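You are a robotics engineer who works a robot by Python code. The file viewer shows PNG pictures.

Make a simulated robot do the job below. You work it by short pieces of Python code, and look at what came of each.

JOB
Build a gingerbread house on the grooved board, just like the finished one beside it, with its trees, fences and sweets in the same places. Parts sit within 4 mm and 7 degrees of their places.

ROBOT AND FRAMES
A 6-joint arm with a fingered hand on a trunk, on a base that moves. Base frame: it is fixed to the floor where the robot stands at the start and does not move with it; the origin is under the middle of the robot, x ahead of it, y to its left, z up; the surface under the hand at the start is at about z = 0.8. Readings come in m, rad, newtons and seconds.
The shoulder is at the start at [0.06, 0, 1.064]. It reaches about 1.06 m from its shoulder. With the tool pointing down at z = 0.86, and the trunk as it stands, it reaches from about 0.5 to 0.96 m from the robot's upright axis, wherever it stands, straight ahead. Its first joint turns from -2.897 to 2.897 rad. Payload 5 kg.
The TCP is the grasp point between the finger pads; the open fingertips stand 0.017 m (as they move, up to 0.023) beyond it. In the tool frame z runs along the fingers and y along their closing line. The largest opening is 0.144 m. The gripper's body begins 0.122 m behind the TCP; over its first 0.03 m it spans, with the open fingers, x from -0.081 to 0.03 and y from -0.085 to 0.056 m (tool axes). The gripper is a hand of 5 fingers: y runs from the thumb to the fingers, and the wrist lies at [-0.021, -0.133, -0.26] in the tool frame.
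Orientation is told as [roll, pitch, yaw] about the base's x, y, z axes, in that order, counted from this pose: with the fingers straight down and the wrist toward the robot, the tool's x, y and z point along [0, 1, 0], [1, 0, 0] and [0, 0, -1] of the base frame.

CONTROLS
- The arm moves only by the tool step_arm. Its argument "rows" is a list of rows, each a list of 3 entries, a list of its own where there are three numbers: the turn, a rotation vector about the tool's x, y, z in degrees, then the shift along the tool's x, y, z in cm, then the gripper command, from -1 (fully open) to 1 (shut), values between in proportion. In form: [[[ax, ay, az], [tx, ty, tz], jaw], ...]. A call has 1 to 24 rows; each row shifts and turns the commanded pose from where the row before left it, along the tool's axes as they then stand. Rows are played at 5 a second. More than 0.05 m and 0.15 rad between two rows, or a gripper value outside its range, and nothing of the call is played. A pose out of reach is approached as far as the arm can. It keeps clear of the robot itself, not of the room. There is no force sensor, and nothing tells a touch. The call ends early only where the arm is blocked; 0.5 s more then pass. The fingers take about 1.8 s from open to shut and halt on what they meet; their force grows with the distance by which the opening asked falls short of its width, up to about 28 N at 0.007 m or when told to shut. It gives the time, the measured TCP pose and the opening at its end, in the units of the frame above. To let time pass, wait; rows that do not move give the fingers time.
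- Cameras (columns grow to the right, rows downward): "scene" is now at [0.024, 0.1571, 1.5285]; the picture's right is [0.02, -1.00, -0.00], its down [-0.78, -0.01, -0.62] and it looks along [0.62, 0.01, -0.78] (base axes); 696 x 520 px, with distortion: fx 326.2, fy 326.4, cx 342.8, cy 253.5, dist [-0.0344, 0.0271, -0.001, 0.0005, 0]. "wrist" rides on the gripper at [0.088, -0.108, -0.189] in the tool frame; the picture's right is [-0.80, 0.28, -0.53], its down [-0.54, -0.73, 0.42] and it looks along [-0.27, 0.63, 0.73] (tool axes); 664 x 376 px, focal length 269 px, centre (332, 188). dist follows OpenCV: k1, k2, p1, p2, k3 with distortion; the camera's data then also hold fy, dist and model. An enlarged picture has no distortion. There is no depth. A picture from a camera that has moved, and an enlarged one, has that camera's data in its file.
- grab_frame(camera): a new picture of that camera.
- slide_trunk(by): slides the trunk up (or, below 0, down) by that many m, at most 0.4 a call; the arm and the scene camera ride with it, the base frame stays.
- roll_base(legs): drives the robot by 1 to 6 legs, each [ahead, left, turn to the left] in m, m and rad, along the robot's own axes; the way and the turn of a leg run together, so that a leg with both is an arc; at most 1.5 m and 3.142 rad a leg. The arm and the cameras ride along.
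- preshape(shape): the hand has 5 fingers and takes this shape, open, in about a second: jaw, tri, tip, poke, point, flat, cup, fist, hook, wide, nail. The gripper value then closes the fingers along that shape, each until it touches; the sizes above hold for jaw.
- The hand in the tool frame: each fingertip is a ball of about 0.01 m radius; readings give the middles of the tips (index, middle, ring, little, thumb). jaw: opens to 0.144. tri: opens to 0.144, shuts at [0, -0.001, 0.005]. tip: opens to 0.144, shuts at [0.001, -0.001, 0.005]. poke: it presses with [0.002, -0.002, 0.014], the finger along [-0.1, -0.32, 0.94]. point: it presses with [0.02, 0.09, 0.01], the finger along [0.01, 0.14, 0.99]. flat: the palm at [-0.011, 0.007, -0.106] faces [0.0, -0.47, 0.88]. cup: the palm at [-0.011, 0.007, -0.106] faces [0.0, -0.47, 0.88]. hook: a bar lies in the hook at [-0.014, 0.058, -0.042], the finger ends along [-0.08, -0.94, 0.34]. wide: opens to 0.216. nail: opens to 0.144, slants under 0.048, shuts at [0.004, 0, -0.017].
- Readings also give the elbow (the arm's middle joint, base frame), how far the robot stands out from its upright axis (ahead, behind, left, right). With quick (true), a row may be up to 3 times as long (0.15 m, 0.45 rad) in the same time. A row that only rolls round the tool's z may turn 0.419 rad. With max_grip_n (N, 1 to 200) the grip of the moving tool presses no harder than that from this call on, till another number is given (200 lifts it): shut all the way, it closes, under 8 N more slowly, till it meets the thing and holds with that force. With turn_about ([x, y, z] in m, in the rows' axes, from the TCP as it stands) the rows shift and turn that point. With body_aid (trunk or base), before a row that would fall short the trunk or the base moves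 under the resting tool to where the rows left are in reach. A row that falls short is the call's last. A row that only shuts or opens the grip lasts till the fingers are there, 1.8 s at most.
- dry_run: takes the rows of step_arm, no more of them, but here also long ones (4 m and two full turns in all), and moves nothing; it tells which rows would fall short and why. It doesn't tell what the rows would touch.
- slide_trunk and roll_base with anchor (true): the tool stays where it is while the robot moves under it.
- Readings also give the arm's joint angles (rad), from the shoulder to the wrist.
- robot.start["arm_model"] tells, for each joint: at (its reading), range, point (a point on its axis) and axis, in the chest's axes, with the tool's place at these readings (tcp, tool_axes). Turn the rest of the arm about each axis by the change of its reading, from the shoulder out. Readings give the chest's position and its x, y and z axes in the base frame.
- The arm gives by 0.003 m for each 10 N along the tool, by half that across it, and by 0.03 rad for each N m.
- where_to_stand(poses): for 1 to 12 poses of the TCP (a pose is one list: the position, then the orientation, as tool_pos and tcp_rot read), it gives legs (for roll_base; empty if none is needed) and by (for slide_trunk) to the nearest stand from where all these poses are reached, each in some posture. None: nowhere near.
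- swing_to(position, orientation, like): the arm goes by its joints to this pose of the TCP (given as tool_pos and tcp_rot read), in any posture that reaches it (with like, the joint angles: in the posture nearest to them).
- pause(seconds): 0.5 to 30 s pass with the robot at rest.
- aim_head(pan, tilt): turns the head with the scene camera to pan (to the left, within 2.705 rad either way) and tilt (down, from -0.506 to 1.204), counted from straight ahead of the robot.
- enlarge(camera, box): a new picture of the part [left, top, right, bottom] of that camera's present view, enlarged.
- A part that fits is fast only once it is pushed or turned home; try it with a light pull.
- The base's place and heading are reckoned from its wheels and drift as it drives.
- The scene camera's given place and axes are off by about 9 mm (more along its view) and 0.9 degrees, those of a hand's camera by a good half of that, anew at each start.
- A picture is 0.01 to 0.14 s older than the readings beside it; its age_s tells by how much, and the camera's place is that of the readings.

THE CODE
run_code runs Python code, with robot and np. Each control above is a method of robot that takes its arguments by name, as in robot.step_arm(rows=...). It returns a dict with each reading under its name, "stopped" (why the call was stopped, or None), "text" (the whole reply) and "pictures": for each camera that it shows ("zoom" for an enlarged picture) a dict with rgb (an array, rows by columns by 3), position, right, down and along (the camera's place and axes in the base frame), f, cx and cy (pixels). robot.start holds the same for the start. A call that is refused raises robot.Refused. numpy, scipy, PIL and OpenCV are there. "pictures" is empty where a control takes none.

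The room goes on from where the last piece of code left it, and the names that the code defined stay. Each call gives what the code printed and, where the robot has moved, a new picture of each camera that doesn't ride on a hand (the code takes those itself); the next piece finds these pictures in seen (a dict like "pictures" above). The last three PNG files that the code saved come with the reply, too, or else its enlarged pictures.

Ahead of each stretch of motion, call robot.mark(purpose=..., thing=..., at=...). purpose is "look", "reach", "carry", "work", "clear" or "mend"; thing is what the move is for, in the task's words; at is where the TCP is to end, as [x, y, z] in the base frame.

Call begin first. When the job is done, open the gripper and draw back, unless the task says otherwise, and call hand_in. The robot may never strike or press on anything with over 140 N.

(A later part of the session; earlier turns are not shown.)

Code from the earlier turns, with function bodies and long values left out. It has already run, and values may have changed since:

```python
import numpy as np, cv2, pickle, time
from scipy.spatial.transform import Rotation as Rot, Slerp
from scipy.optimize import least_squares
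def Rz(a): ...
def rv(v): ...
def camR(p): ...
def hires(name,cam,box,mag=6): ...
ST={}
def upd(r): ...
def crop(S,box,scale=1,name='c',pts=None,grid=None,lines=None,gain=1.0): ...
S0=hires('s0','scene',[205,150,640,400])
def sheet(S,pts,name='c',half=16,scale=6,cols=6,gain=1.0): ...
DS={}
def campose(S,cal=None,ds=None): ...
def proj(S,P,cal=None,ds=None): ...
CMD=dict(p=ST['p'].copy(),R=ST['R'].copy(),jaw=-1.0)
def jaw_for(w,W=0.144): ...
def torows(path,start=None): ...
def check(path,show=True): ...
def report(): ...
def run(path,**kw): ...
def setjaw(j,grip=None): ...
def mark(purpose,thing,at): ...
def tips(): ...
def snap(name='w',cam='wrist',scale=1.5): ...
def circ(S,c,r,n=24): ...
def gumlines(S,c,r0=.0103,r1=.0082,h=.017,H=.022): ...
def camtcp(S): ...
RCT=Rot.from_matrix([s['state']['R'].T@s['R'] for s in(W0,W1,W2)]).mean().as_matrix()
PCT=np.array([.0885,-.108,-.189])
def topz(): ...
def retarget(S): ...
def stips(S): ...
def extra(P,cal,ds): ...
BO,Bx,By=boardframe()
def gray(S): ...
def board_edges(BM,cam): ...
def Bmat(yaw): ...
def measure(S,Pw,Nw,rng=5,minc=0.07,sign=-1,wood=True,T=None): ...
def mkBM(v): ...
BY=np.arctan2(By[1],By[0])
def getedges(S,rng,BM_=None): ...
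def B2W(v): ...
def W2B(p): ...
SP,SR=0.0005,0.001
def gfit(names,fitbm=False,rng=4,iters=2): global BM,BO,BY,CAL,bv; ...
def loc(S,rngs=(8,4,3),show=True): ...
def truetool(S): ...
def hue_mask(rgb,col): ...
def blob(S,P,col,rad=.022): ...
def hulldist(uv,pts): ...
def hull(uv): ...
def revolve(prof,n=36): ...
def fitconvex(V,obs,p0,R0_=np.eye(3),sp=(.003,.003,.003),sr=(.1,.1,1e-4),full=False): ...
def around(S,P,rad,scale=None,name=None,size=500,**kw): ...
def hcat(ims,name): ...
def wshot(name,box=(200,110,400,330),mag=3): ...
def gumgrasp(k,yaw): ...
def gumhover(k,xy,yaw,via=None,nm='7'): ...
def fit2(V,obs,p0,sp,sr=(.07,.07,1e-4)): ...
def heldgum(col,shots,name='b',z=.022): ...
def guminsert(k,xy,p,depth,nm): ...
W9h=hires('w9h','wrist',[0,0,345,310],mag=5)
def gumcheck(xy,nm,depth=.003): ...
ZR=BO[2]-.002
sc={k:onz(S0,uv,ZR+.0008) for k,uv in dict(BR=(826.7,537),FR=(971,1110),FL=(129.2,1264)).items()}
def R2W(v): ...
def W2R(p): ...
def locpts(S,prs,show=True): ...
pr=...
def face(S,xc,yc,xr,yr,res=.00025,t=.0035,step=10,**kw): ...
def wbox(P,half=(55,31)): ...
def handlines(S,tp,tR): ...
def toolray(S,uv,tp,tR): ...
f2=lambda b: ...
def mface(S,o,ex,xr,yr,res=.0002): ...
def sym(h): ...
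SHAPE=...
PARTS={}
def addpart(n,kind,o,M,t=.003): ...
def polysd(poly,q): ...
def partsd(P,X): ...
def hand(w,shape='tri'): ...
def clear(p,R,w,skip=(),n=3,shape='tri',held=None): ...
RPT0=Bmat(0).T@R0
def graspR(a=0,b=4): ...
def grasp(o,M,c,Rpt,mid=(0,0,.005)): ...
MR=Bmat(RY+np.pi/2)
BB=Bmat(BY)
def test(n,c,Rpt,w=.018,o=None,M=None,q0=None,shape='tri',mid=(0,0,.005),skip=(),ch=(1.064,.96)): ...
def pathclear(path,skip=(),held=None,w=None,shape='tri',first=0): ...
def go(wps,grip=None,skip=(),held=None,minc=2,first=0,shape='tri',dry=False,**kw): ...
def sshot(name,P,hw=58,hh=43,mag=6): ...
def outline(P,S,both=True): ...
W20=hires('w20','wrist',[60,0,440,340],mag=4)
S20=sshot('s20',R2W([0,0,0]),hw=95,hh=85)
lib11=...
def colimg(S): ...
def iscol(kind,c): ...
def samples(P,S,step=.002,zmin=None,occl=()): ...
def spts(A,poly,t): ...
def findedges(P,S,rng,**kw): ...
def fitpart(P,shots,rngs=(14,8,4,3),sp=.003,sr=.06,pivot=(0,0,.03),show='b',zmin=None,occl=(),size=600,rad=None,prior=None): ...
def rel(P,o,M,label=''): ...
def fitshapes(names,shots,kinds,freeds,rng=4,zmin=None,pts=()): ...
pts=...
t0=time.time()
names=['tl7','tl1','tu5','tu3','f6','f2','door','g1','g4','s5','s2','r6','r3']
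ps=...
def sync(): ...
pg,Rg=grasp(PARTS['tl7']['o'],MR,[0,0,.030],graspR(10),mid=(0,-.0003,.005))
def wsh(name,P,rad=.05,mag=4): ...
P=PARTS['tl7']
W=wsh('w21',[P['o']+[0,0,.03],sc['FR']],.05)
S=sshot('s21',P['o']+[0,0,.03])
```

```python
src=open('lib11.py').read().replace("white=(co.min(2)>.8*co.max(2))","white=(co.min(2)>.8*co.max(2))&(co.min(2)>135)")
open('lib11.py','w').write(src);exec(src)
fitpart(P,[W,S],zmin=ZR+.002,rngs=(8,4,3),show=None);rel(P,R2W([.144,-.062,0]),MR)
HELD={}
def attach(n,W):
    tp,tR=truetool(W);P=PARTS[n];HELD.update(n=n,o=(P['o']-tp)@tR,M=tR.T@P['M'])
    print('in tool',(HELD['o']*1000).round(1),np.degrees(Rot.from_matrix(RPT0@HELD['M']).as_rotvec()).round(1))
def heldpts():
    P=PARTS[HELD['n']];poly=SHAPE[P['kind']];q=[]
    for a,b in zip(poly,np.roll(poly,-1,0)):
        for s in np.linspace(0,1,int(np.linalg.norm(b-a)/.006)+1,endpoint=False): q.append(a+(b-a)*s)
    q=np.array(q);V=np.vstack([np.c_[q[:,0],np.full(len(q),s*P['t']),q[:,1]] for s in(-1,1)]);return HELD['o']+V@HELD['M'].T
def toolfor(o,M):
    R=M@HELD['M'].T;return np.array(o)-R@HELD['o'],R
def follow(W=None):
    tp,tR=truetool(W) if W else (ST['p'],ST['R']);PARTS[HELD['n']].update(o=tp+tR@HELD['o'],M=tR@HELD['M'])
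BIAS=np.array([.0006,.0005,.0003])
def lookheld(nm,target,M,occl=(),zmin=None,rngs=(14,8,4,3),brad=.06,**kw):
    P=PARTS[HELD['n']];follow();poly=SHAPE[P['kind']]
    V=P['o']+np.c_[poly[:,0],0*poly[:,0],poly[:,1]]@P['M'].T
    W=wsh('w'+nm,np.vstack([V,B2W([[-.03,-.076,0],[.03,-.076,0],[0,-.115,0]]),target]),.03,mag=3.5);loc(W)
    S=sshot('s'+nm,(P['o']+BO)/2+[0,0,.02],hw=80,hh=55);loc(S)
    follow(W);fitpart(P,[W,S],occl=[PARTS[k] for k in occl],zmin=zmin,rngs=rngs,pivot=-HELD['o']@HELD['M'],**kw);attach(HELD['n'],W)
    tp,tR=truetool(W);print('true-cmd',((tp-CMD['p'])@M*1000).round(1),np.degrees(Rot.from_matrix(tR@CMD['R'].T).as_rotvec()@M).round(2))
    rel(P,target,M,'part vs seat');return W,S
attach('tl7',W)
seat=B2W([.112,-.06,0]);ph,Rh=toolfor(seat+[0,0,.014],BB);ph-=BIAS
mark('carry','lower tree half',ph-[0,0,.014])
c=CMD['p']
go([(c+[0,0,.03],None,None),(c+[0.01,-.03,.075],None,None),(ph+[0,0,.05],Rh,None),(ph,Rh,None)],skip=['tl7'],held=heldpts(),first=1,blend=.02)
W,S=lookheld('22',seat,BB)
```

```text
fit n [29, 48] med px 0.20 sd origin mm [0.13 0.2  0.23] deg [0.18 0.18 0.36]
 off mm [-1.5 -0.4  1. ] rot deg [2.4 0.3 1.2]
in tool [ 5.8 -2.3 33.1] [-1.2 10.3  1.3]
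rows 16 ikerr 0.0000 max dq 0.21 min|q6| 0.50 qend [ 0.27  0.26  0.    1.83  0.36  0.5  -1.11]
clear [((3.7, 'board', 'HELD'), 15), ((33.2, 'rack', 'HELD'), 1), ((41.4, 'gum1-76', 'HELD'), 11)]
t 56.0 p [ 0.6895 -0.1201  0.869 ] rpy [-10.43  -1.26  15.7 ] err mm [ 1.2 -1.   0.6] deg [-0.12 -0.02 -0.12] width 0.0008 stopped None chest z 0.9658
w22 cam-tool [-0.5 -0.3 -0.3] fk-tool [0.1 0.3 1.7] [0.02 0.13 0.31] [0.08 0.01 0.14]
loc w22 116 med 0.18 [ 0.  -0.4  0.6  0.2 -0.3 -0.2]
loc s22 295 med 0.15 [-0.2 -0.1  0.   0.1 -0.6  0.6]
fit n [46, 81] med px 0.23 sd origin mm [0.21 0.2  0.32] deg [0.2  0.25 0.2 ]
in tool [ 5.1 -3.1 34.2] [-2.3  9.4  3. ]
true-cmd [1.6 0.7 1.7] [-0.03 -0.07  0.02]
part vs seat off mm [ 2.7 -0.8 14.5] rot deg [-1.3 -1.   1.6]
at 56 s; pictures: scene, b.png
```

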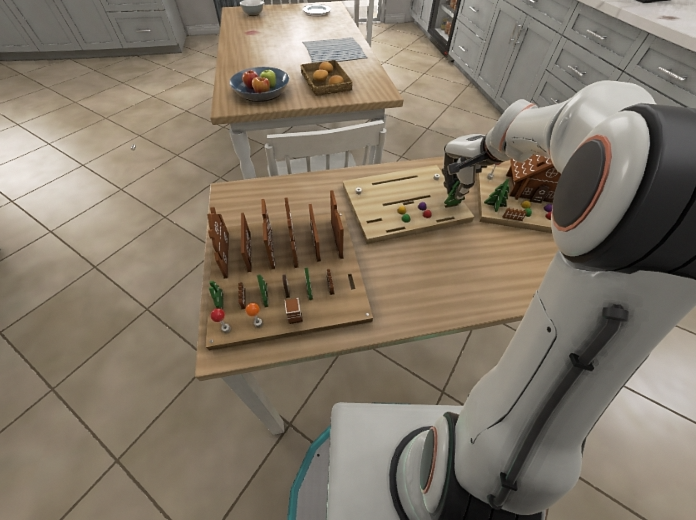

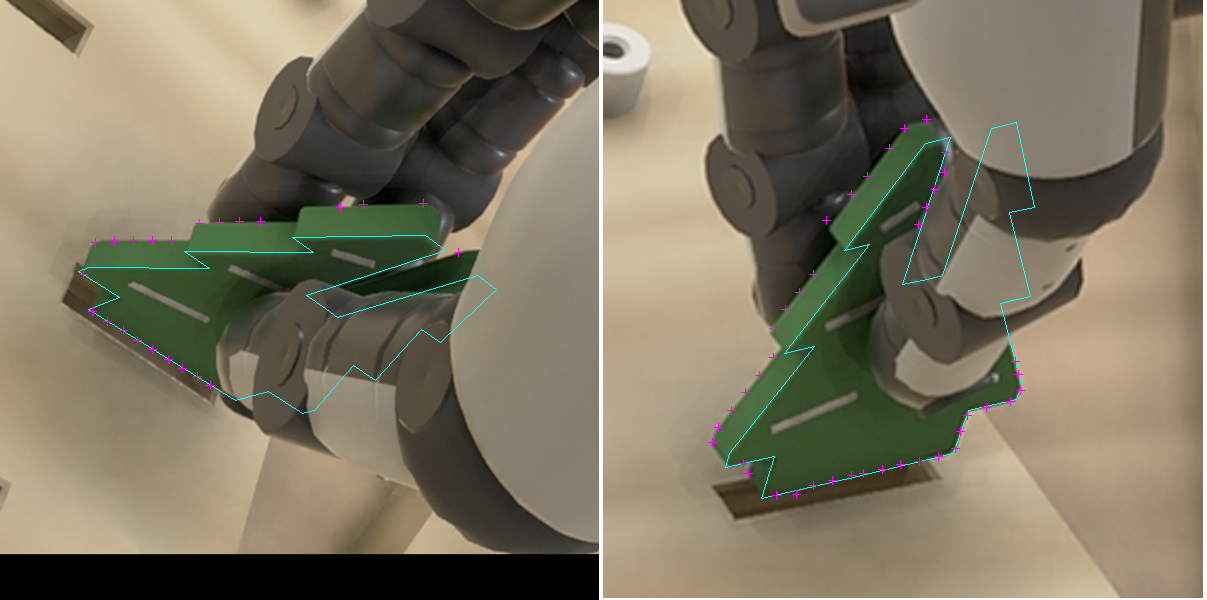

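```python
def corrected(W,o,M,relax=(0,0,0)):
    """commanded pose that brings the held part to (o,M), given the present tracking error"""
    tp,tR=truetool(W);p,R=toolfor(o,M)
    return p-(tp-CMD['p'])+np.array(relax),R@tR.T@CMD['R']
Bx,By=BB[:,0],BB[:,1]
p1,R1=corrected(W,seat+[0,0,.012],BB,relax=Bx*.0009)
mark('carry','lower tree half',p1-[0,0,.012])
run([(p1+[0,0,.001],R1,1.),(p1,R1,1.),(p1-[0,0,.0025],R1,1.),(p1-[0,0,.005],R1,1.)])
W,S=lookheld('23',seat,BB,zmin=BO[2]+.0005,rngs=(8,4,3))
```

```text
t 57.0 p [ 0.6901 -0.1174  0.8614] rpy [-9.4  -2.52 14.21] err mm [2.2 0.6 0.4] deg [-0.18  0.01  0.03] width 0.0012 stopped None chest z 0.9658
w23 cam-tool [-0.3  0.1 -0.5] fk-tool [-0.9  0.3  2.2] [0.07 0.04 0.03] [ 0.2  -0.14 -0.08]
loc w23 110 med 0.15 [-0.5 -0.8  1.  -0.2 -0.3 -0.7]
loc s23 293 med 0.13 [-0.  -0.1  0.  -0.3 -0.3  0.7]
fit n [28, 52] med px 0.25 sd origin mm [0.41 0.45 0.54] deg [0.21 0.26 0.26]
in tool [ 5.2 -2.7 35.8] [-3.3  9.7  2.9]
true-cmd [0.6 1.2 2. ] [ 0.01 -0.11 -0.02]
part vs seat off mm [0.2 0.9 5.7] rot deg [-0.9  0.3 -0.2]
at 57 s; pictures: scene, b.png
```

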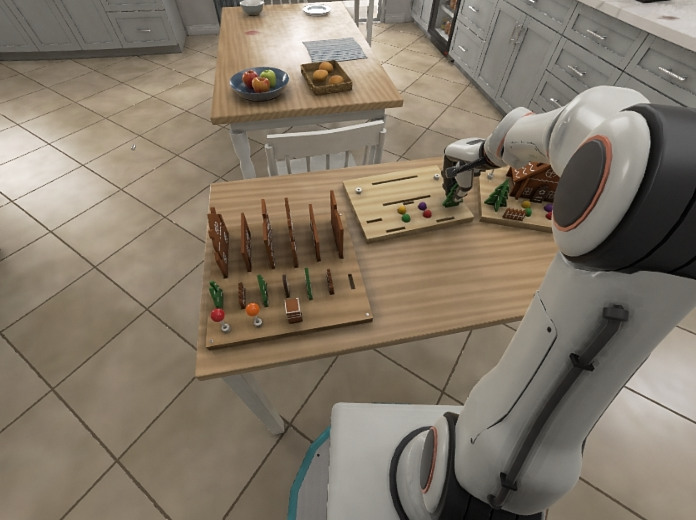

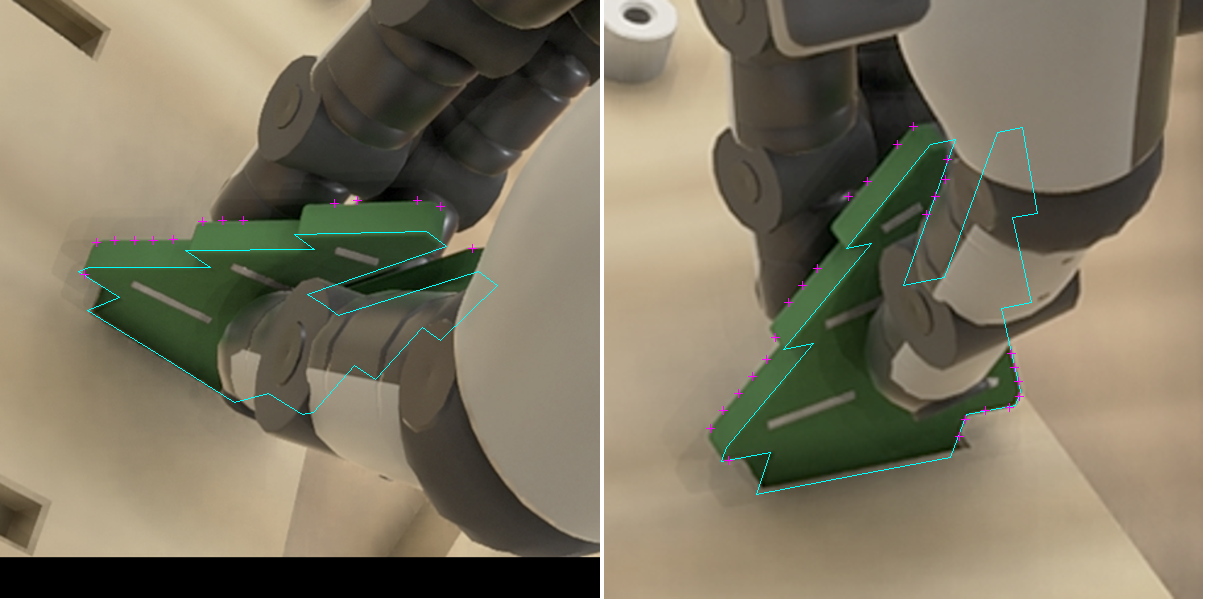

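```python
def lower(dz,d=(0,0,0),n=2):
    c=CMD['p'].copy();return run([(c+(np.array(d)+[0,0,-dz])*(i+1)/n,CMD['R'],CMD['jaw']) for i in range(n)])
lower(.0072)
PARTS['tl7'].update(o=seat,M=BB)
mark('clear','lower tree half',CMD['p']+[0,0,.07])
setjaw(jaw_for(.02))
pg,Rg=grasp(PARTS['tl1']['o'],MR,[0,0,.031],graspR(2,3),mid=(0,-.0015,.005));pg-=BIAS
mark('reach','lower tree half',pg)
c=CMD['p']
go([(c+[0,0,.075],None,None),(c+[-.06,.05,.11],None,None),(np.array([.42,.25,.975]),Rz(-15)@Rg,None),(pg+[0,0,.09],Rg,None),(pg,Rg,None)],blend=.02)
P=PARTS['tl1'];W=wsh('w24',[P['o']+[0,0,.03],sc['FL']],.05);S=sshot('s24',B2W([.05,-.05,.02]),hw=80,hh=55);loc(S)
print((P['o']+[0,0,.031]-W['tp'])@W['tR'])
hcat([around(W,P['o']+[0,0,.03],.07,lines=outline(P,W,False)+[circ(W,c,.01) for c in stips(W)[[0,1,4]]],gain=1.4),around(S,seat+[0,0,.03],.06,lines=outline(PARTS['tl7'],S,False))],'a')
```

```text
t 57.8 p [ 0.6899 -0.1177  0.8551] rpy [-9.28 -2.69 14.15] err mm [2.  0.3 1.3] deg [-0.03 -0.12 -0.02] width 0.0012 stopped None chest z 0.9658
t 59.5 p [ 0.6901 -0.1184  0.855 ] rpy [-9.28 -2.69 14.15] err mm [ 2.2 -0.4  1.2] deg [-0.03 -0.12 -0.02] width 0.0194 stopped None chest z 0.9658
rows 21 ikerr 0.0000 max dq 0.17 min|q6| 0.44 qend [-0.7   0.17  0.    2.    0.65  0.93 -1.94]
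clear [((5.9, 'tl1', 'thumb'), 20), ((6.1, 'tl7', 'thumb'), 0), ((34.6, 'r6', 'index'), 10)]
t 64.2 p [0.3674 0.4355 0.8534] rpy [ -1.78  -2.81 102.62] err mm [-1.6  0.4 -1.4] deg [-0.24  0.18  0.04] width 0.0195 stopped None chest z 0.9633
w24 cam-tool [ 1.1  2.8 -1.2] fk-tool [-0.1  1.5 -0.8] [ 0.1  -0.09  0.08] [ 0.14 -0.12  0.05]
loc: too few edges 6
[-0.0016 -0.0031  0.0026]
at 64 s; pictures: scene, a.png
```

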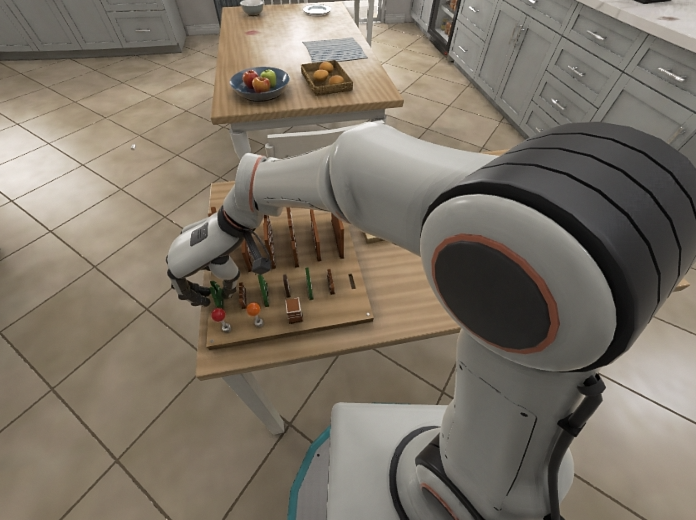

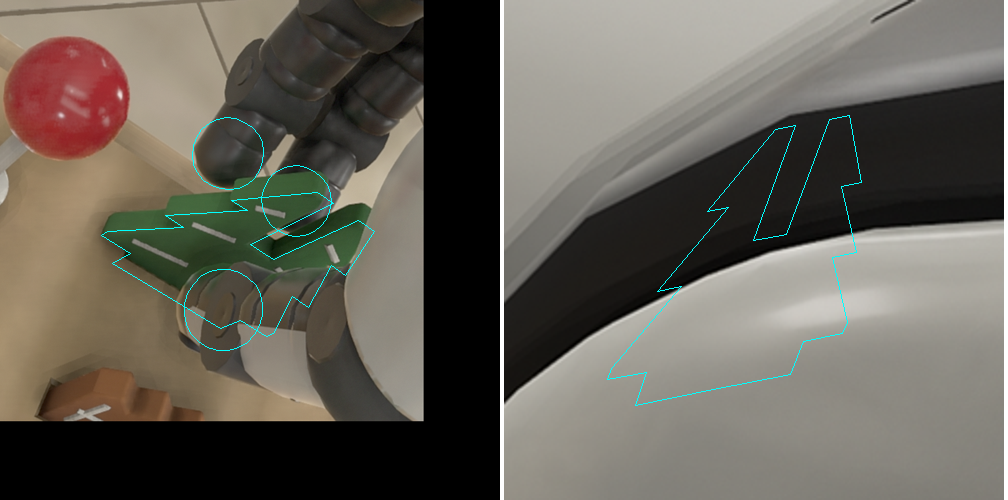

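```python
def grip(n,nm,force=8,rng=(8,4,3),extra=None,occl=(),zmin=None,show='a'):
    setjaw(1.0,grip=force);print(ST['fingertips'])
    P=PARTS[n];o0,M0=P['o'].copy(),P['M'].copy();poly=SHAPE[P['kind']]
    V=P['o']+np.c_[poly[:,0],0*poly[:,0],poly[:,1]]@P['M'].T
    W=wsh('w'+nm,V,.015,mag=3.5);S=sshot('s'+nm,V.mean(0),hh=43 if np.ptp(V[:,2])<.1 else 60)
    fitpart(P,[W,S],zmin=ZR+.002,rngs=rng,occl=[PARTS[k] for k in occl],show=show,size=450,sp=.0012,sr=.04,pivot=(0,0,0));rel(P,o0,M0,'moved in rack');attach(n,W);return W,S
W,S=grip('tl1','25')
seat=B2W([-.112,-.06,0]);ph,Rh=toolfor(seat+[0,0,.0145],BB);ph-=np.array([.0012,-.001,.001])
mark('carry','lower tree half',ph-[0,0,.014])
c=CMD['p']
go([(c+[0,0,.035],None,None),(c+[0,-.01,.125],None,None),(np.array([.41,.22,.98]),Rz(-25)@CMD['R'],None),(np.array([.54,.06,.96]),Rz(15)@Rh,None),(ph+[0,0,.05],Rh,None),(ph,Rh,None)],skip=['tl1'],held=heldpts(),first=1,blend=.025)
W,S=lookheld('26',seat,BB)
```

```text
t 65.5 p [0.3675 0.4356 0.8534] rpy [ -2.01  -2.86 102.73] err mm [-1.5  0.5 -1.4] deg [-0.13 -0.03  0.15] width 0.0049 stopped None chest z 0.9633
[[0.0117, 0.009, 0.0056], [-0.012, 0.0104, 0.0049], [-0.0351, -0.0101, -0.0791], [-0.0514, -0.0124, -0.088], [-0.0003, -0.0154, 0.0041]]
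w25 cam-tool [ 1.1  2.8 -1.2] fk-tool [-0.2  1.4 -0.8] [ 0.02  0.05 -0.01] [ 0.04  0.1  -0.06]
fit n [34, 51] med px 0.24 sd origin mm [0.23 0.25 0.22] deg [0.26 0.26 0.29]
moved in rack off mm [-0.6 -0.4  0.1] rot deg [ 1.1 -0.2  0.9]
in tool [ 0.1 -5.  33.4] [-1.8  1.8  0.9]
rows 19 ikerr 0.0000 max dq 0.28 min|q6| 0.39 qend [-0.1   0.08  0.    2.06  0.17  0.39 -0.51]
clear [((3.5, 'board', 'HELD'), 18), ((25.4, 'lolR', 'HELD'), 1), ((32.4, 'r6', 'HELD'), 10)]
t 69.7 p [0.6257 0.0983 0.8693] rpy [-1.66 -1.55 16.04] err mm [1.3 0.3 1.2] deg [ 0.03  0.25 -0.1 ] width 0.0039 stopped None chest z 0.9645
w26 cam-tool [ 0.8 -0.6 -0.5] fk-tool [0.7 0.4 0.6] [-0.13  0.02  0.02] [-0.09 -0.16 -0.06]
loc w26 107 med 0.19 [-0.  -0.5  0.7 -0.6 -0.  -0.3]
loc s26 246 med 0.13 [ 0.1 -0.  -0.2  0.  -0.5  0.5]
fit n [61, 70] med px 0.24 sd origin mm [0.11 0.15 0.22] deg [0.17 0.2  0.23]
in tool [ 0.6 -3.7 33.7] [-2.3  3.4 -1.8]
true-cmd [0.9 1.6 2. ] [-0.22 -0.02 -0.14]
part vs seat off mm [-0.8  2.  15.2] rot deg [-0.7  1.6 -2.8]
at 70 s; pictures: scene, a.png, b.png
```

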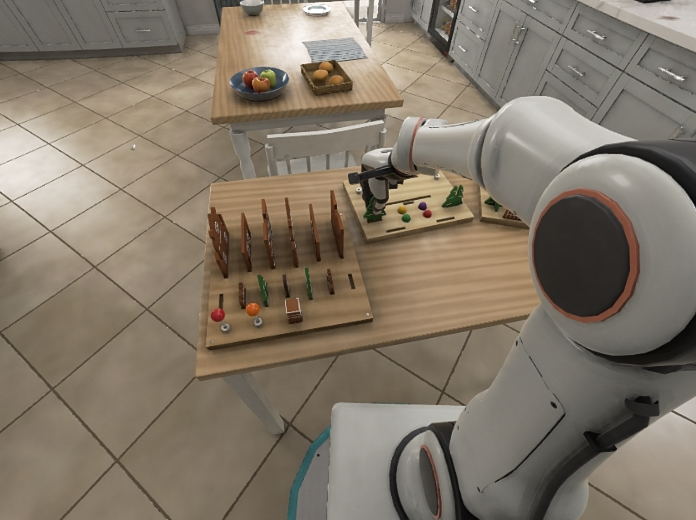

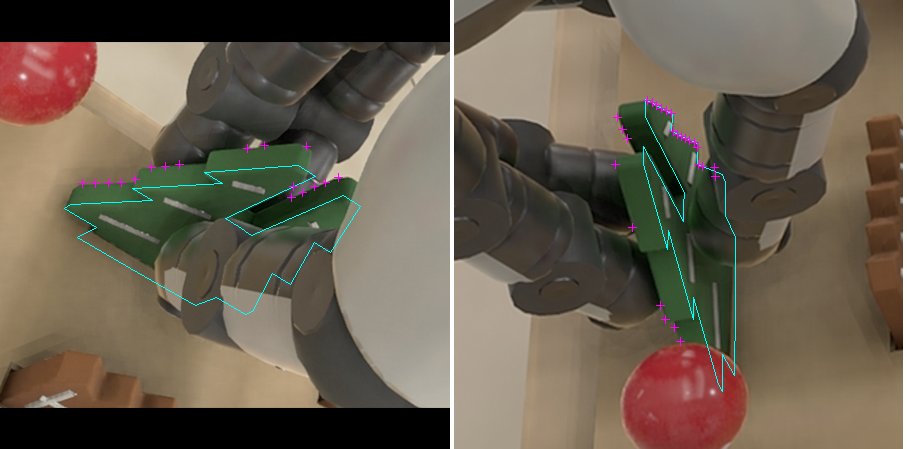

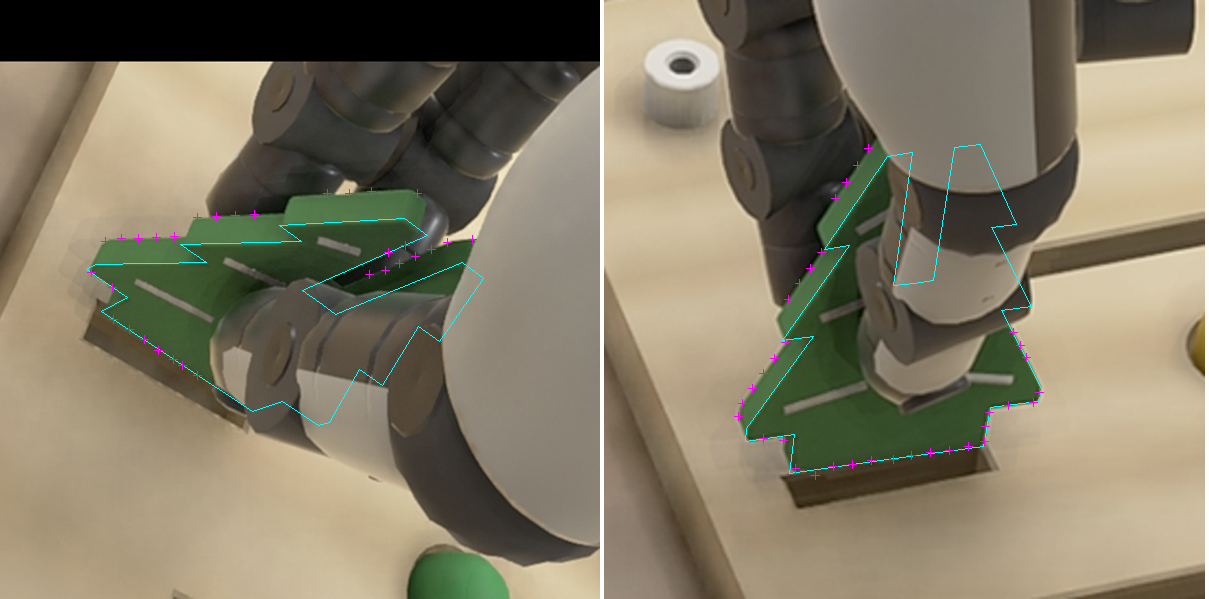

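```python
def start_in(W,seat,M,relax,z0=.012,z1=.007,thing='',):
    p1,R1=corrected(W,seat+[0,0,z0],M,relax=relax)
    mark('carry',thing,p1-[0,0,z0]);d=np.array([0,0,z0-z1])
    up=max(0,min(.001,(CMD['p'][2]-p1[2])*.4))
    run([(p1+[0,0,up],R1,CMD['jaw']),(p1,R1,CMD['jaw']),(p1-d/2,R1,CMD['jaw']),(p1-d,R1,CMD['jaw'])])
start_in(W,seat,BB,Bx*.0007,thing='lower tree half')
W,S=lookheld('27',seat,BB,zmin=BO[2]+.0005,rngs=(8,4,3))
Q=dict(PARTS['tl7']);S2=sshot('s27b',Q['o']+[0,0,.03]);DS['s27b']=DS['s27'];fitpart(Q,[S2],rngs=(6,4,3),zmin=BO[2]+.001,sp=.0007,pivot=(0,0,0),show='a',size=400);rel(Q,PARTS['tl7']['o'],BB,'right tree')
```

```text
t 71.0 p [0.6232 0.0971 0.8595] rpy [-3.32 -2.29 19.08] err mm [ 1.   0.3 -0.3] deg [0.02 0.16 0.1 ] width 0.0039 stopped None chest z 0.9645
w27 cam-tool [-1.   1.5  0. ] fk-tool [0.9 1.8 1.5] [-0.04  0.13  0.1 ] [-0.09 -0.11  0.1 ]
loc w27 98 med 0.18 [ 0.3 -0.6  0.6 -0.4 -0.6 -0.3]
loc s27 231 med 0.14 [ 0.1  0.   0.   0.1 -0.3  0.4]
fit n [48, 46] med px 0.20 sd origin mm [0.15 0.24 0.29] deg [0.32 0.33 0.34]
in tool [ 0.1 -3.5 34.2] [-2.7  3.1 -2.7]
true-cmd [-0.2  1.5  0.8] [-0.13 -0.01  0.15]
part vs seat off mm [0.1 0.1 5.4] rot deg [-0.4 -0.2 -0.6]
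fit n [109] med px 0.13 sd origin mm [0.37 0.43 0.46] deg [0.34 0.24 0.29]
right tree off mm [-0.6  0.2 -0.4] rot deg [ 0.4 -0.2 -0.4]
at 71 s; pictures: scene, b.png, a.png
```

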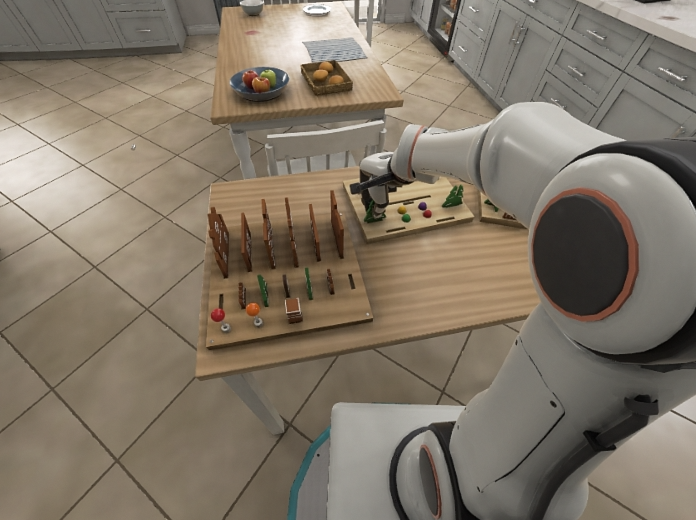

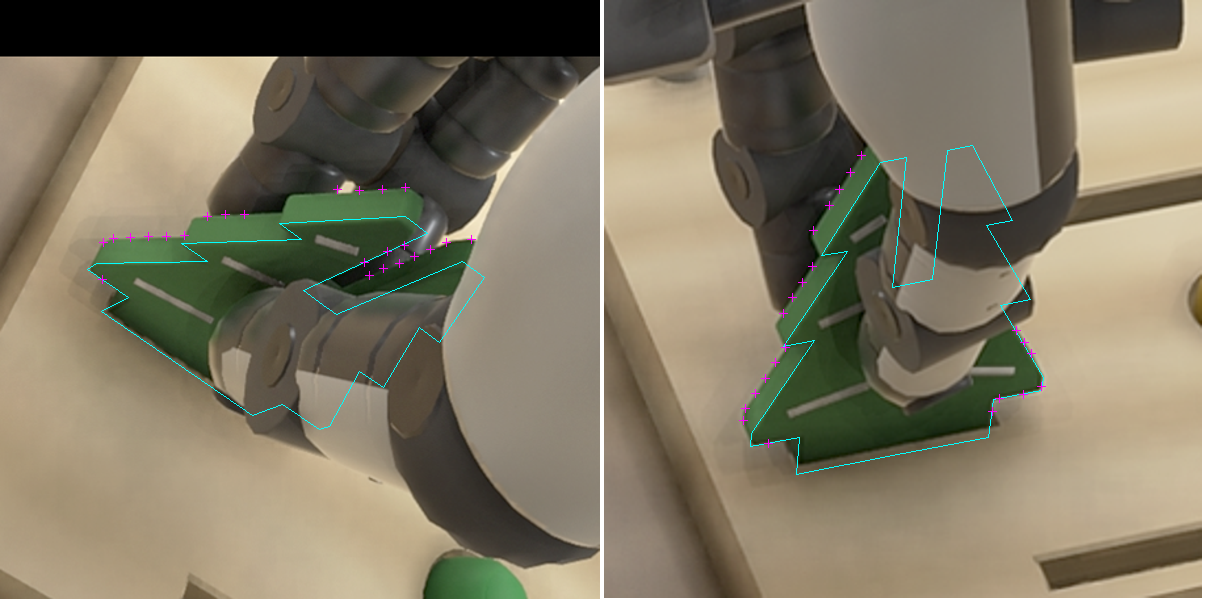

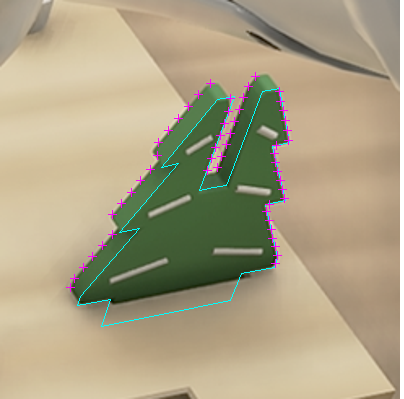

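```python
lower(.0062)
PARTS['tl1'].update(o=seat,M=BB)
mark('clear','lower tree half',CMD['p']+[0,0,.07])
setjaw(jaw_for(.02))
c=CMD['p']
pg,Rg=grasp(PARTS['tu5']['o'],MR,[0,0,.078],graspR(3,4),mid=(.0005,-.0015,.005))
mark('reach','upper tree half',pg)
go([(c+[0,0,.075],None,None),(np.array([.53,.13,.99]),Rz(-35)@Rg,None),(pg+[0.01,0,.085],Rg,None)],blend=.03,shape='tri')
r=upd(robot.preshape(shape='tip'));print(r['text']);CMD['jaw']=-1.
```

```text
t 71.6 p [0.6228 0.098  0.8535] rpy [-3.55 -2.35 19.25] err mm [ 0.6  1.2 -0.1] deg [-0.17  0.03  0.26] width 0.0039 stopped None chest z 0.9646
t 73.1 p [0.6241 0.0987 0.8534] rpy [-3.55 -2.35 19.25] err mm [ 1.9  1.9 -0.2] deg [-0.17  0.03  0.26] width 0.0209 stopped None chest z 0.9645
rows 14 ikerr 0.0000 max dq 0.26 min|q6| 0.34 qend [-0.25 -0.08  0.    1.97  0.31  1.51 -2.24]
clear [((6.4, 'tl1', 'thumb'), 0), ((49.8, 'r6', 'index'), 9), ((60.4, 'g4', 'middle'), 12)]
t 76.6 p [0.423  0.2479 0.9779] rpy [ -3.32  -3.67 102.73] err mm [ 1.2 -0.3  0.8] deg [-0.25 -0.39  0.12] width 0.0212 stopped None chest z 0.9645
t: 77.5
tool_pos: [0.4229, 0.248, 0.9778]
tcp_rot: [-0.058, -0.066, 1.793]
width: 0.1353
shape: tip
fingertips: [[0.0006, 0.0774, 0.0052], [-0.0122, -0.0047, -0.0653], [-0.0355, -0.0104, -0.0783], [-0.0516, -0.0118, -0.0868], [-0.0003, -0.082, 0.003]]
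joint angles: [-0.25, -0.077, 0.0, 1.965, 0.312, 1.508, -2.238]
elbow: [0.071, 0.0061, 1.3226]
trunk travel left (down, up): [-0.373, 0.217]
robot x, y, heading: [-0.0048, 0.0029, 0.0]
stands out: [0.525, 0.319, 0.339, 0.319]
chest position: [0.0013, 0.0012, 0.9645]
chest axes: [[1.0, 0.0, -0.0005], [0.0, 1.0, -0.0008], [0.0005, 0.0008, 1.0]]
head pan, tilt: [0.019, 0.901]
at 78 s; pictures: scene
```

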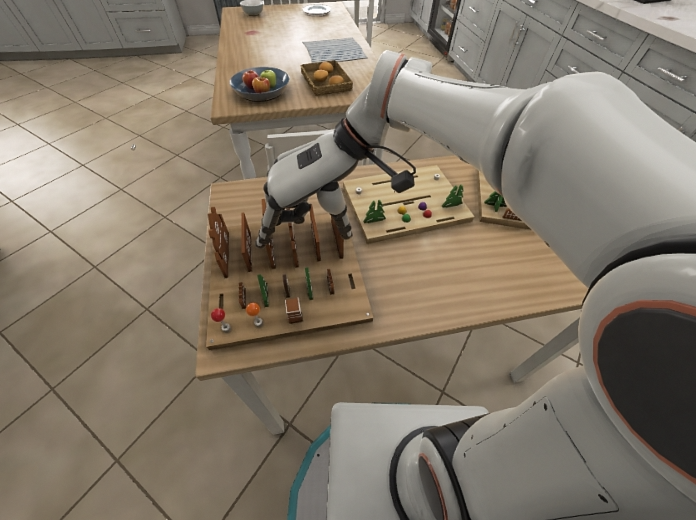

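```python
src=open('lib10.py').read().replace("[((-12,-10,-80),10),((-12,-6,-66),12),((-12,27,-53),13),((-12,48,-115),14)]","[((-12,-5,-66),10),((-12,4,-49),12),((-12,37,-48),13),((-12,48,-115),14)]").replace("chain('index',[((12,h,6),10),((12,23+.9*k,-15),12),((12,37+.7*k,-44),13),((12,45,-110),14)])","xi=(12,12,12) if shape=='tri' else (1,3,6)\n    chain('index',[((xi[0],h,6),10),((xi[1],23+.9*k,-15),12),((xi[2],37+.7*k,-44),13),((12,45,-110),14)])")
keep=(dict(PARTS),dict(SHAPE));exec(src);open('lib10.py','w').write(src);PARTS.update(keep[0]);SHAPE.update(keep[1])
sync();CMD['jaw']=jaw_for(.02)
go([(pg+[0,0,.035],Rg,None),(pg-[0,.0005,.0003],Rg,None)],n=9,shape='tip')
print(ST['fingertips'])
P=PARTS['tu5'];W=wsh('w28',[P['o']+[0,0,.02],P['o']+[0,0,.08]],.04);S=sshot('s28',P['o']+[0,0,.06])
Q=dict(P);fitpart(Q,[W,S],zmin=ZR+.002,rngs=(10,4,3),show=None,sp=.002,sr=.005);rel(Q,P['o'],P['M'])
print('tips in part',((stips(W)[[0,4]]-Q['o'])@Q['M']*1000).round(1))
hcat([around(s,P['o']+[0,0,.06],.06,lines=outline(Q,s,False)+[circ(s,c,.01) for c in stips(W)[[0,4]]],gain=1.4) for s in(W,S)],'a')
```

```text
sync [-0.41  0.94  0.01]
rows 9 ikerr 0.0000 max dq 0.03 min|q6| 1.32 qend [-0.25 -0.02  0.    2.13  0.45  1.32 -2.33]
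clear [((5.9, 'tu5', 'thumb'), 6)]
t 82.9 p [0.4129 0.2469 0.8909] rpy [ -3.21  -3.67 102.73] err mm [ 1.1 -0.8 -0.9] deg [-0.28 -0.28  0.13] width 0.0185 stopped None chest z 0.9645
[[0.0012, 0.02, 0.0052], [-0.0108, -0.0044, -0.0658], [-0.0352, -0.0093, -0.0786], [-0.0518, -0.0121, -0.0884], [0.0002, -0.0219, 0.0052]]
w28 cam-tool [1. 1. 1.] fk-tool [-0.1  0.8  0.8] [-0.01  0.06 -0.12] [ 0.08  0.06 -0.07]
fit n [63, 101] med px 0.33 sd origin mm [0.14 0.11 0.17] deg [0.11 0.12 0.17]
 off mm [ 0.3  0.3 -1. ] rot deg [ 0.  -0.1  0.1]
tips in part [[  0.3  20.2  79.5]
 [  1.3 -21.7  76.9]]
at 83 s; pictures: scene, a.png
```

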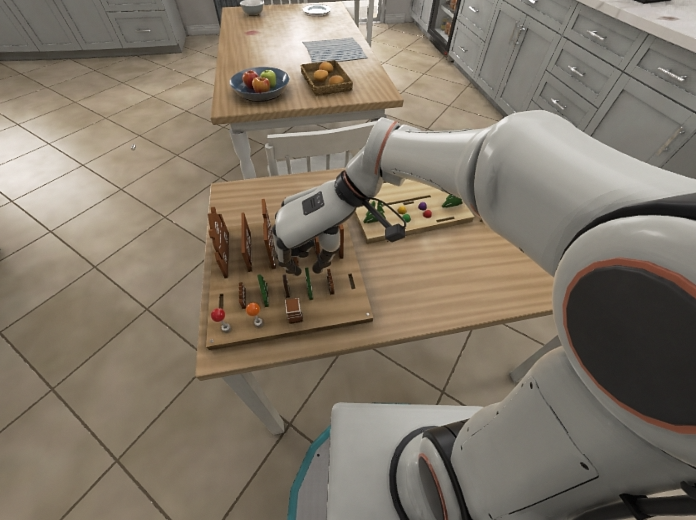

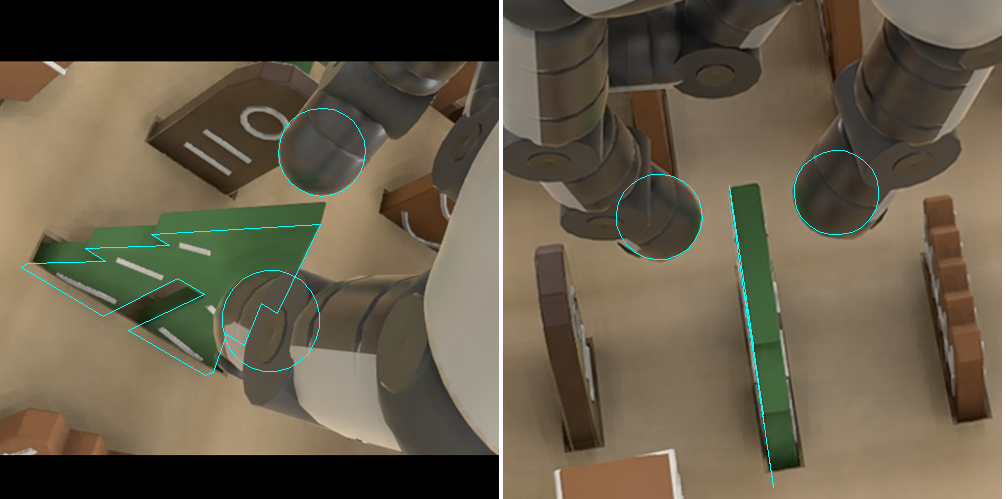

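```python
W,S=grip('tu5','29')
print(ST['width'])
```

```text
t 84.0 p [0.4128 0.2469 0.891 ] rpy [ -3.32  -3.67 102.73] err mm [ 1.  -0.8 -0.8] deg [-0.25 -0.39  0.12] width 0.0033 stopped None chest z 0.9645
[[0.0021, 0.0099, 0.006], [-0.0121, -0.006, -0.0708], [-0.0346, -0.0102, -0.0819], [-0.0513, -0.0123, -0.0913], [0.0, -0.014, 0.0043]]
w29 cam-tool [1.1 1.1 1. ] fk-tool [0.4 0.7 1.4] [-0.04  0.16 -0.13] [ 0.06  0.   -0.07]
fit n [63, 73] med px 0.40 sd origin mm [0.14 0.12 0.24] deg [0.13 0.24 0.18]
moved in rack off mm [ 0.2 -0.2  0.6] rot deg [0.6 0.2 1.5]
in tool [ 6.  -5.6 81.8] [-3.   3.5  1.5]
0.0033
at 84 s; pictures: scene, a.png
```

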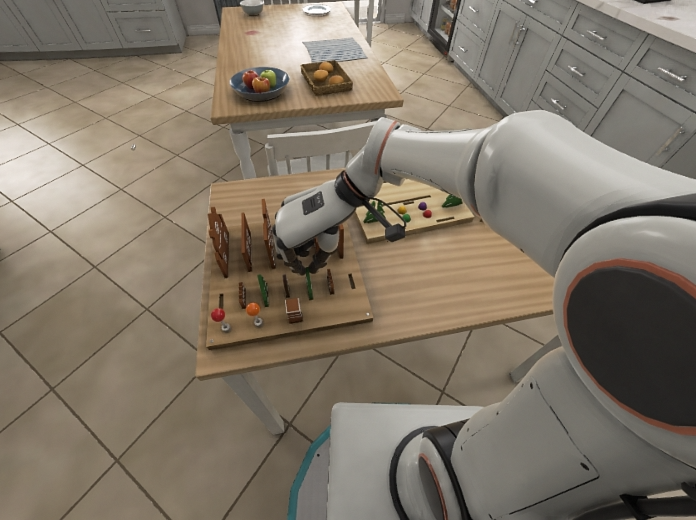

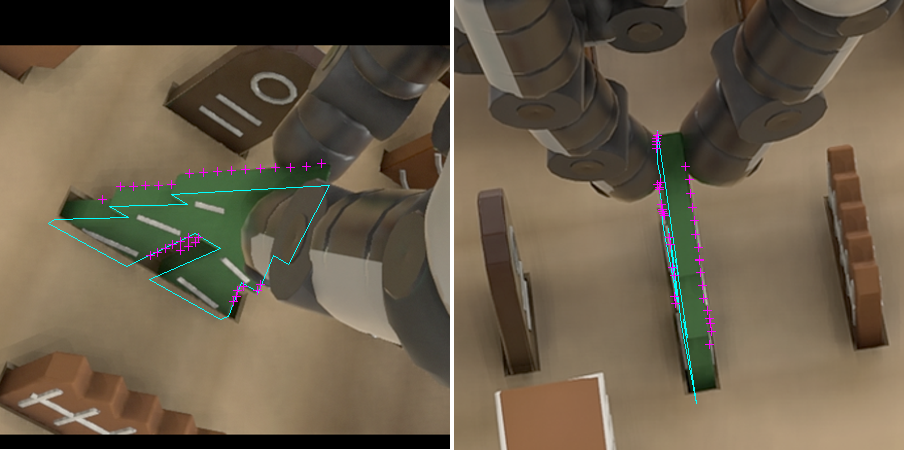

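```python
MX=Bmat(BY+np.pi/2)
seat=B2W([-.112,-.06,0]);ph,Rh=toolfor(seat+[0,0,.075],MX);ph-=np.array([.0008,-.0005,.001])
mark('carry','upper tree half',ph-[0,0,.075])
c=CMD['p']
go([(c+[0,0,.03],None,None),(c+[0,-.015,.075],None,None),(np.array([.44,.13,.98]),Rh,None),(np.array([.55,.085,.995]),Rh,None),(ph+[0,0,.015],Rh,None),(ph,Rh,None)],skip=['tu5'],held=heldpts(),first=1,blend=.02,shape='tip',vmax=.04)
W,S=lookheld('30',seat,MX,occl=['tl1'],sr=.1)
Q=dict(PARTS['tl1']);fitpart(Q,[W,S],rngs=(6,4,3),zmin=BO[2]+.001,sp=.0007,pivot=(0,0,0),show='a',size=500,occl=[PARTS['tu5']]);rel(Q,PARTS['tl1']['o'],BB,'left lower')
```

```text
rows 12 ikerr 0.0000 max dq 0.15 min|q6| 1.31 qend [ 0.07  0.47  0.    1.27  0.03  1.97 -2.63]
clear [((4.5, 'tl1', 'HELD'), 11), ((28.5, 'rack', 'HELD'), 1), ((33.5, 'f6', 'HELD'), 2)]
t 86.8 p [0.6203 0.094  0.9778] rpy [ -3.27  -2.86 105.48] err mm [-1.5 -2.9  0.6] deg [-0.27  0.16 -0.06] width 0.0034 stopped None chest z 0.9645
w30 cam-tool [ 1.2  1.  -0.9] fk-tool [1.4 0.9 0.9] [-0.12  0.16 -0.06] [-0.   -0.06 -0.09]
loc w30 89 med 0.12 [-0.2  0.3 -0.1  0.4  0.7 -0.8]
loc s30 274 med 0.13 [ 0.1 -0.   0.2  0.3 -0.2  0.2]
fit n [96, 86] med px 0.20 sd origin mm [0.07 0.05 0.1 ] deg [0.07 0.12 0.1 ]
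in tool [ 6.8 -6.8 81.1] [-3.8  3.6  3.1]
true-cmd [-1.4 -1.6  0.4] [-0.21  0.31 -0.15]
part vs seat off mm [-3.3 -2.4 75. ] rot deg [-1.1  0.3  1.4]
fit n [40, 80] med px 0.12 sd origin mm [0.12 0.16 0.21] deg [0.14 0.14 0.27]
left lower off mm [-0.5 -0.1 -0.3] rot deg [ 0.2  0.  -0.6]
at 87 s; pictures: scene, b.png, a.png
```

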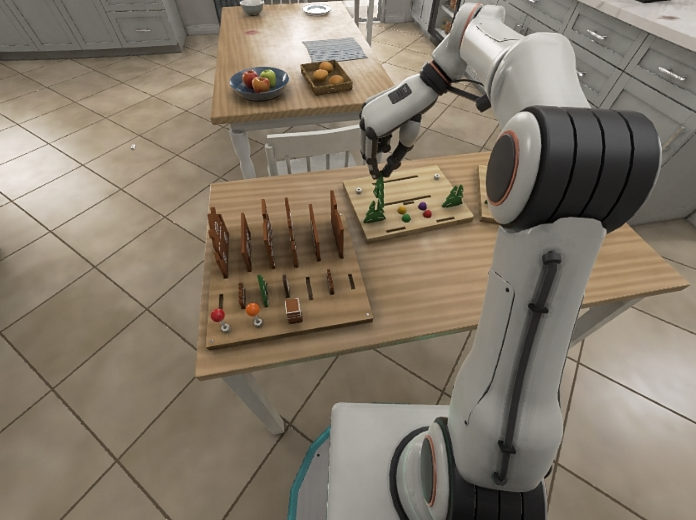

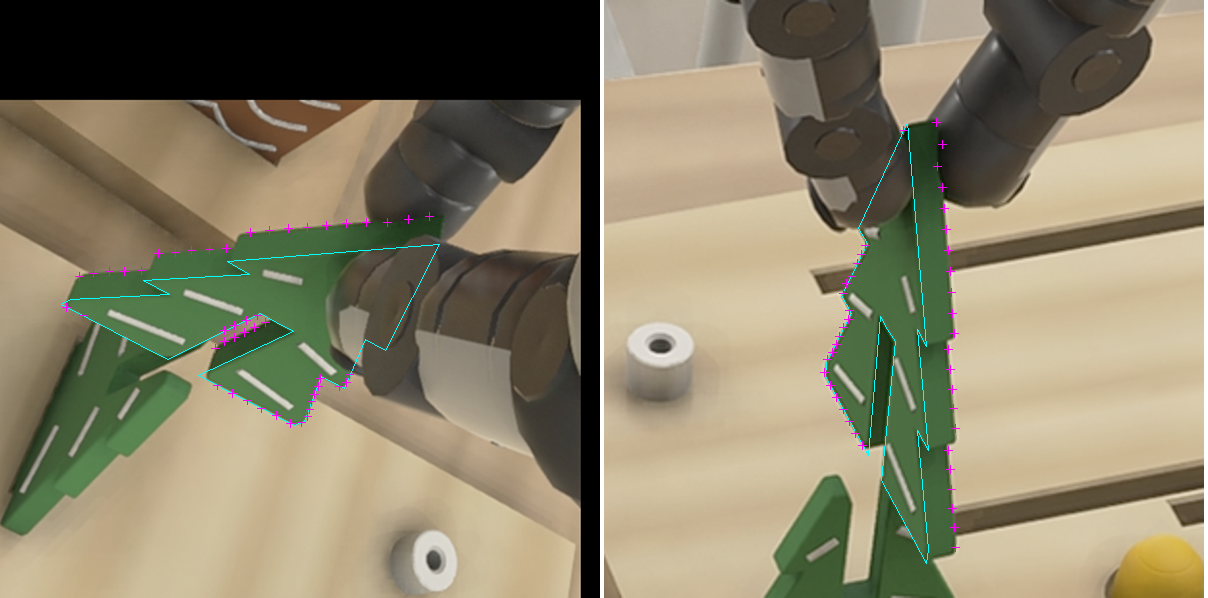

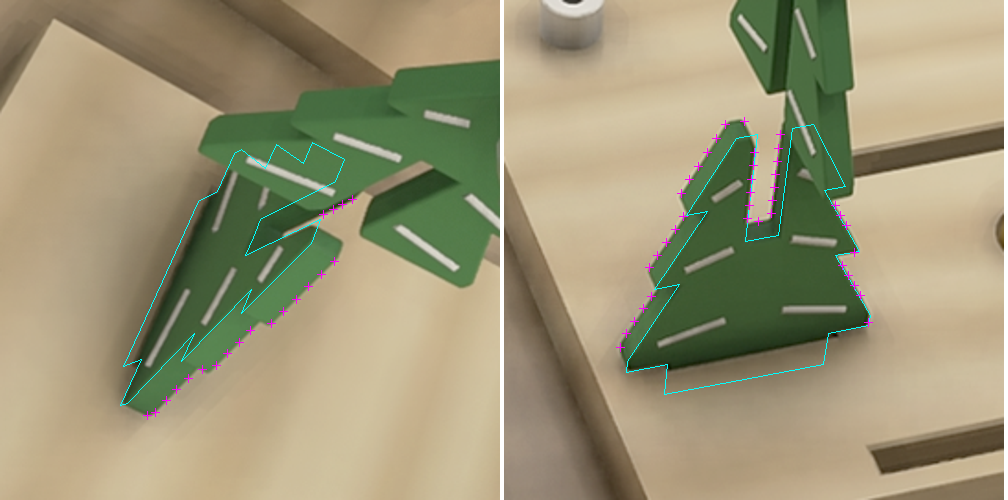

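```python
PARTS['tl1'].update(o=Q['o'],M=Q['M'])
seat=Q['o'].copy();seat[2]=BO[2];MX=Bmat(BY+np.pi/2-np.radians(.5))
p1,R1=corrected(W,seat+[0,0,.040],MX,relax=Bx*.0014-By*.0018)
mark('carry','upper tree half',p1-[0,0,.04])
run([(p1+[0,0,.033],R1,1.),(p1+[0,0,.022],R1,1.),(p1+[0,0,.01],R1,1.),(p1+[0,0,.003],R1,1.),(p1,R1,1.)])
W,S=lookheld('31',seat,MX,occl=['tl1'],rngs=(8,4,3))
```

```text
t 88.1 p [0.6236 0.0959 0.9422] rpy [ -3.95  -4.13 103.76] err mm [ 0.7 -1.2 -0. ] deg [ 0.01 -0.16  0.09] width 0.0034 stopped None chest z 0.9645
w31 cam-tool [ 1.   1.2 -0.9] fk-tool [1. 1. 1.] [-0.29  0.14 -0.03] [-0.05 -0.01 -0.07]
loc w31 87 med 0.16 [-0.2 -0.1  0.8  0.4 -0.4 -0.5]
loc s31 258 med 0.15 [-0.1  0.   0.2  0.1 -0.3  0.3]
fit n [82, 56] med px 0.16 sd origin mm [0.1  0.08 0.16] deg [0.09 0.15 0.14]
in tool [ 6.8 -6.5 81.3] [-3.7  3.6  3. ]
true-cmd [ 1.1 -0.9  0.9] [-0.12 -0.11  0.03]
part vs seat off mm [ 1.4 -0.3 40.3] rot deg [ 0.2 -0.5  0.1]
at 88 s; pictures: scene, b.png
```

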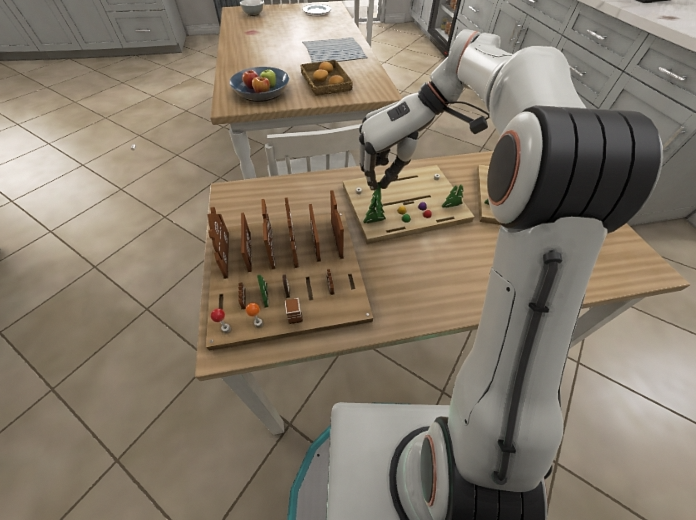

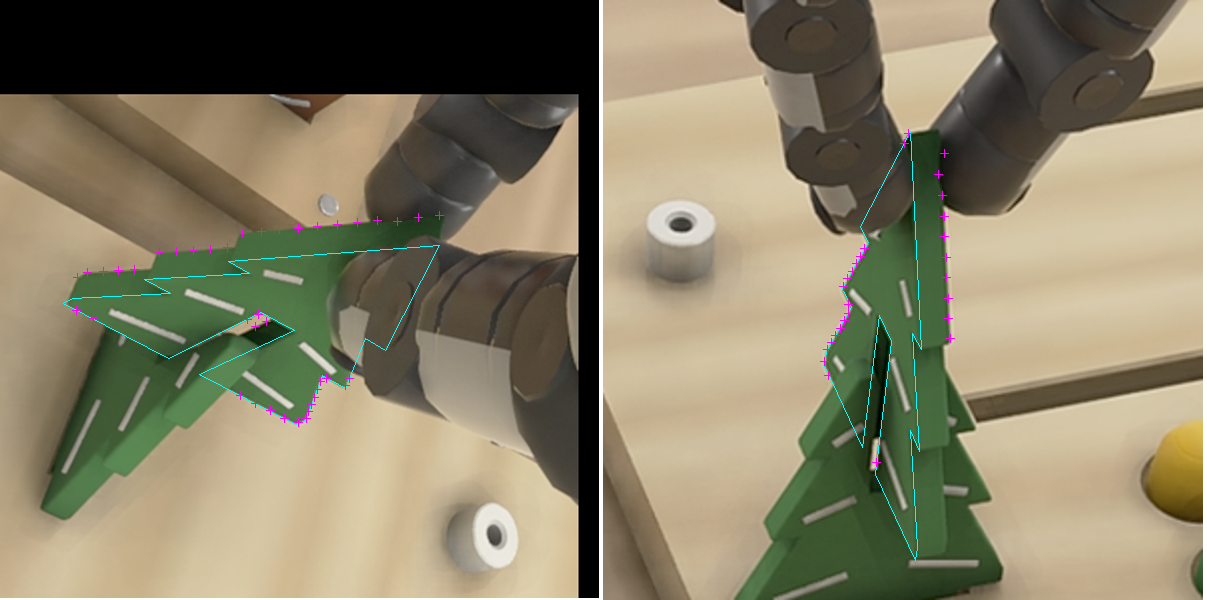

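```python
p1,R1=corrected(W,seat+[0,0,.039],MX)
run([(p1,R1,1.),(p1-[0,0,.003],R1,1.),(p1-[0,0,.007],R1,1.),(p1-[0,0,.012],R1,1.)])
W,S=lookheld('32',seat,MX,occl=['tl1'],rngs=(8,4,3))
```

```text
t 89.4 p [0.6234 0.0964 0.93  ] rpy [ -3.38  -3.84 103.71] err mm [ 1.4 -1.1  1.1] deg [-0.05 -0.05  0.16] width 0.0035 stopped None chest z 0.9645
w32 cam-tool [-1.1  1.1 -0.9] fk-tool [-0.4  1.1  0.8] [-0.18  0.04 -0.01] [-0.04 -0.2   0.  ]
loc w32 83 med 0.15 [-0.1 -0.4 -0.2 -0.4  0.1 -1. ]
loc s32 257 med 0.14 [ 0.4 -0.  -0.1 -0.1 -0.1  0.7]
fit n [75, 31] med px 0.19 sd origin mm [0.16 0.14 0.25] deg [0.11 0.2  0.16]
in tool [ 6.7 -6.6 81.4] [-3.8  3.4  2.6]
true-cmd [ 0.6 -1.2  0.8] [-0.17 -0.05  0.1 ]
part vs seat off mm [-0.5 -0.5 26.8] rot deg [-0.2 -0.1 -0.4]
at 89 s; pictures: scene, b.png
```

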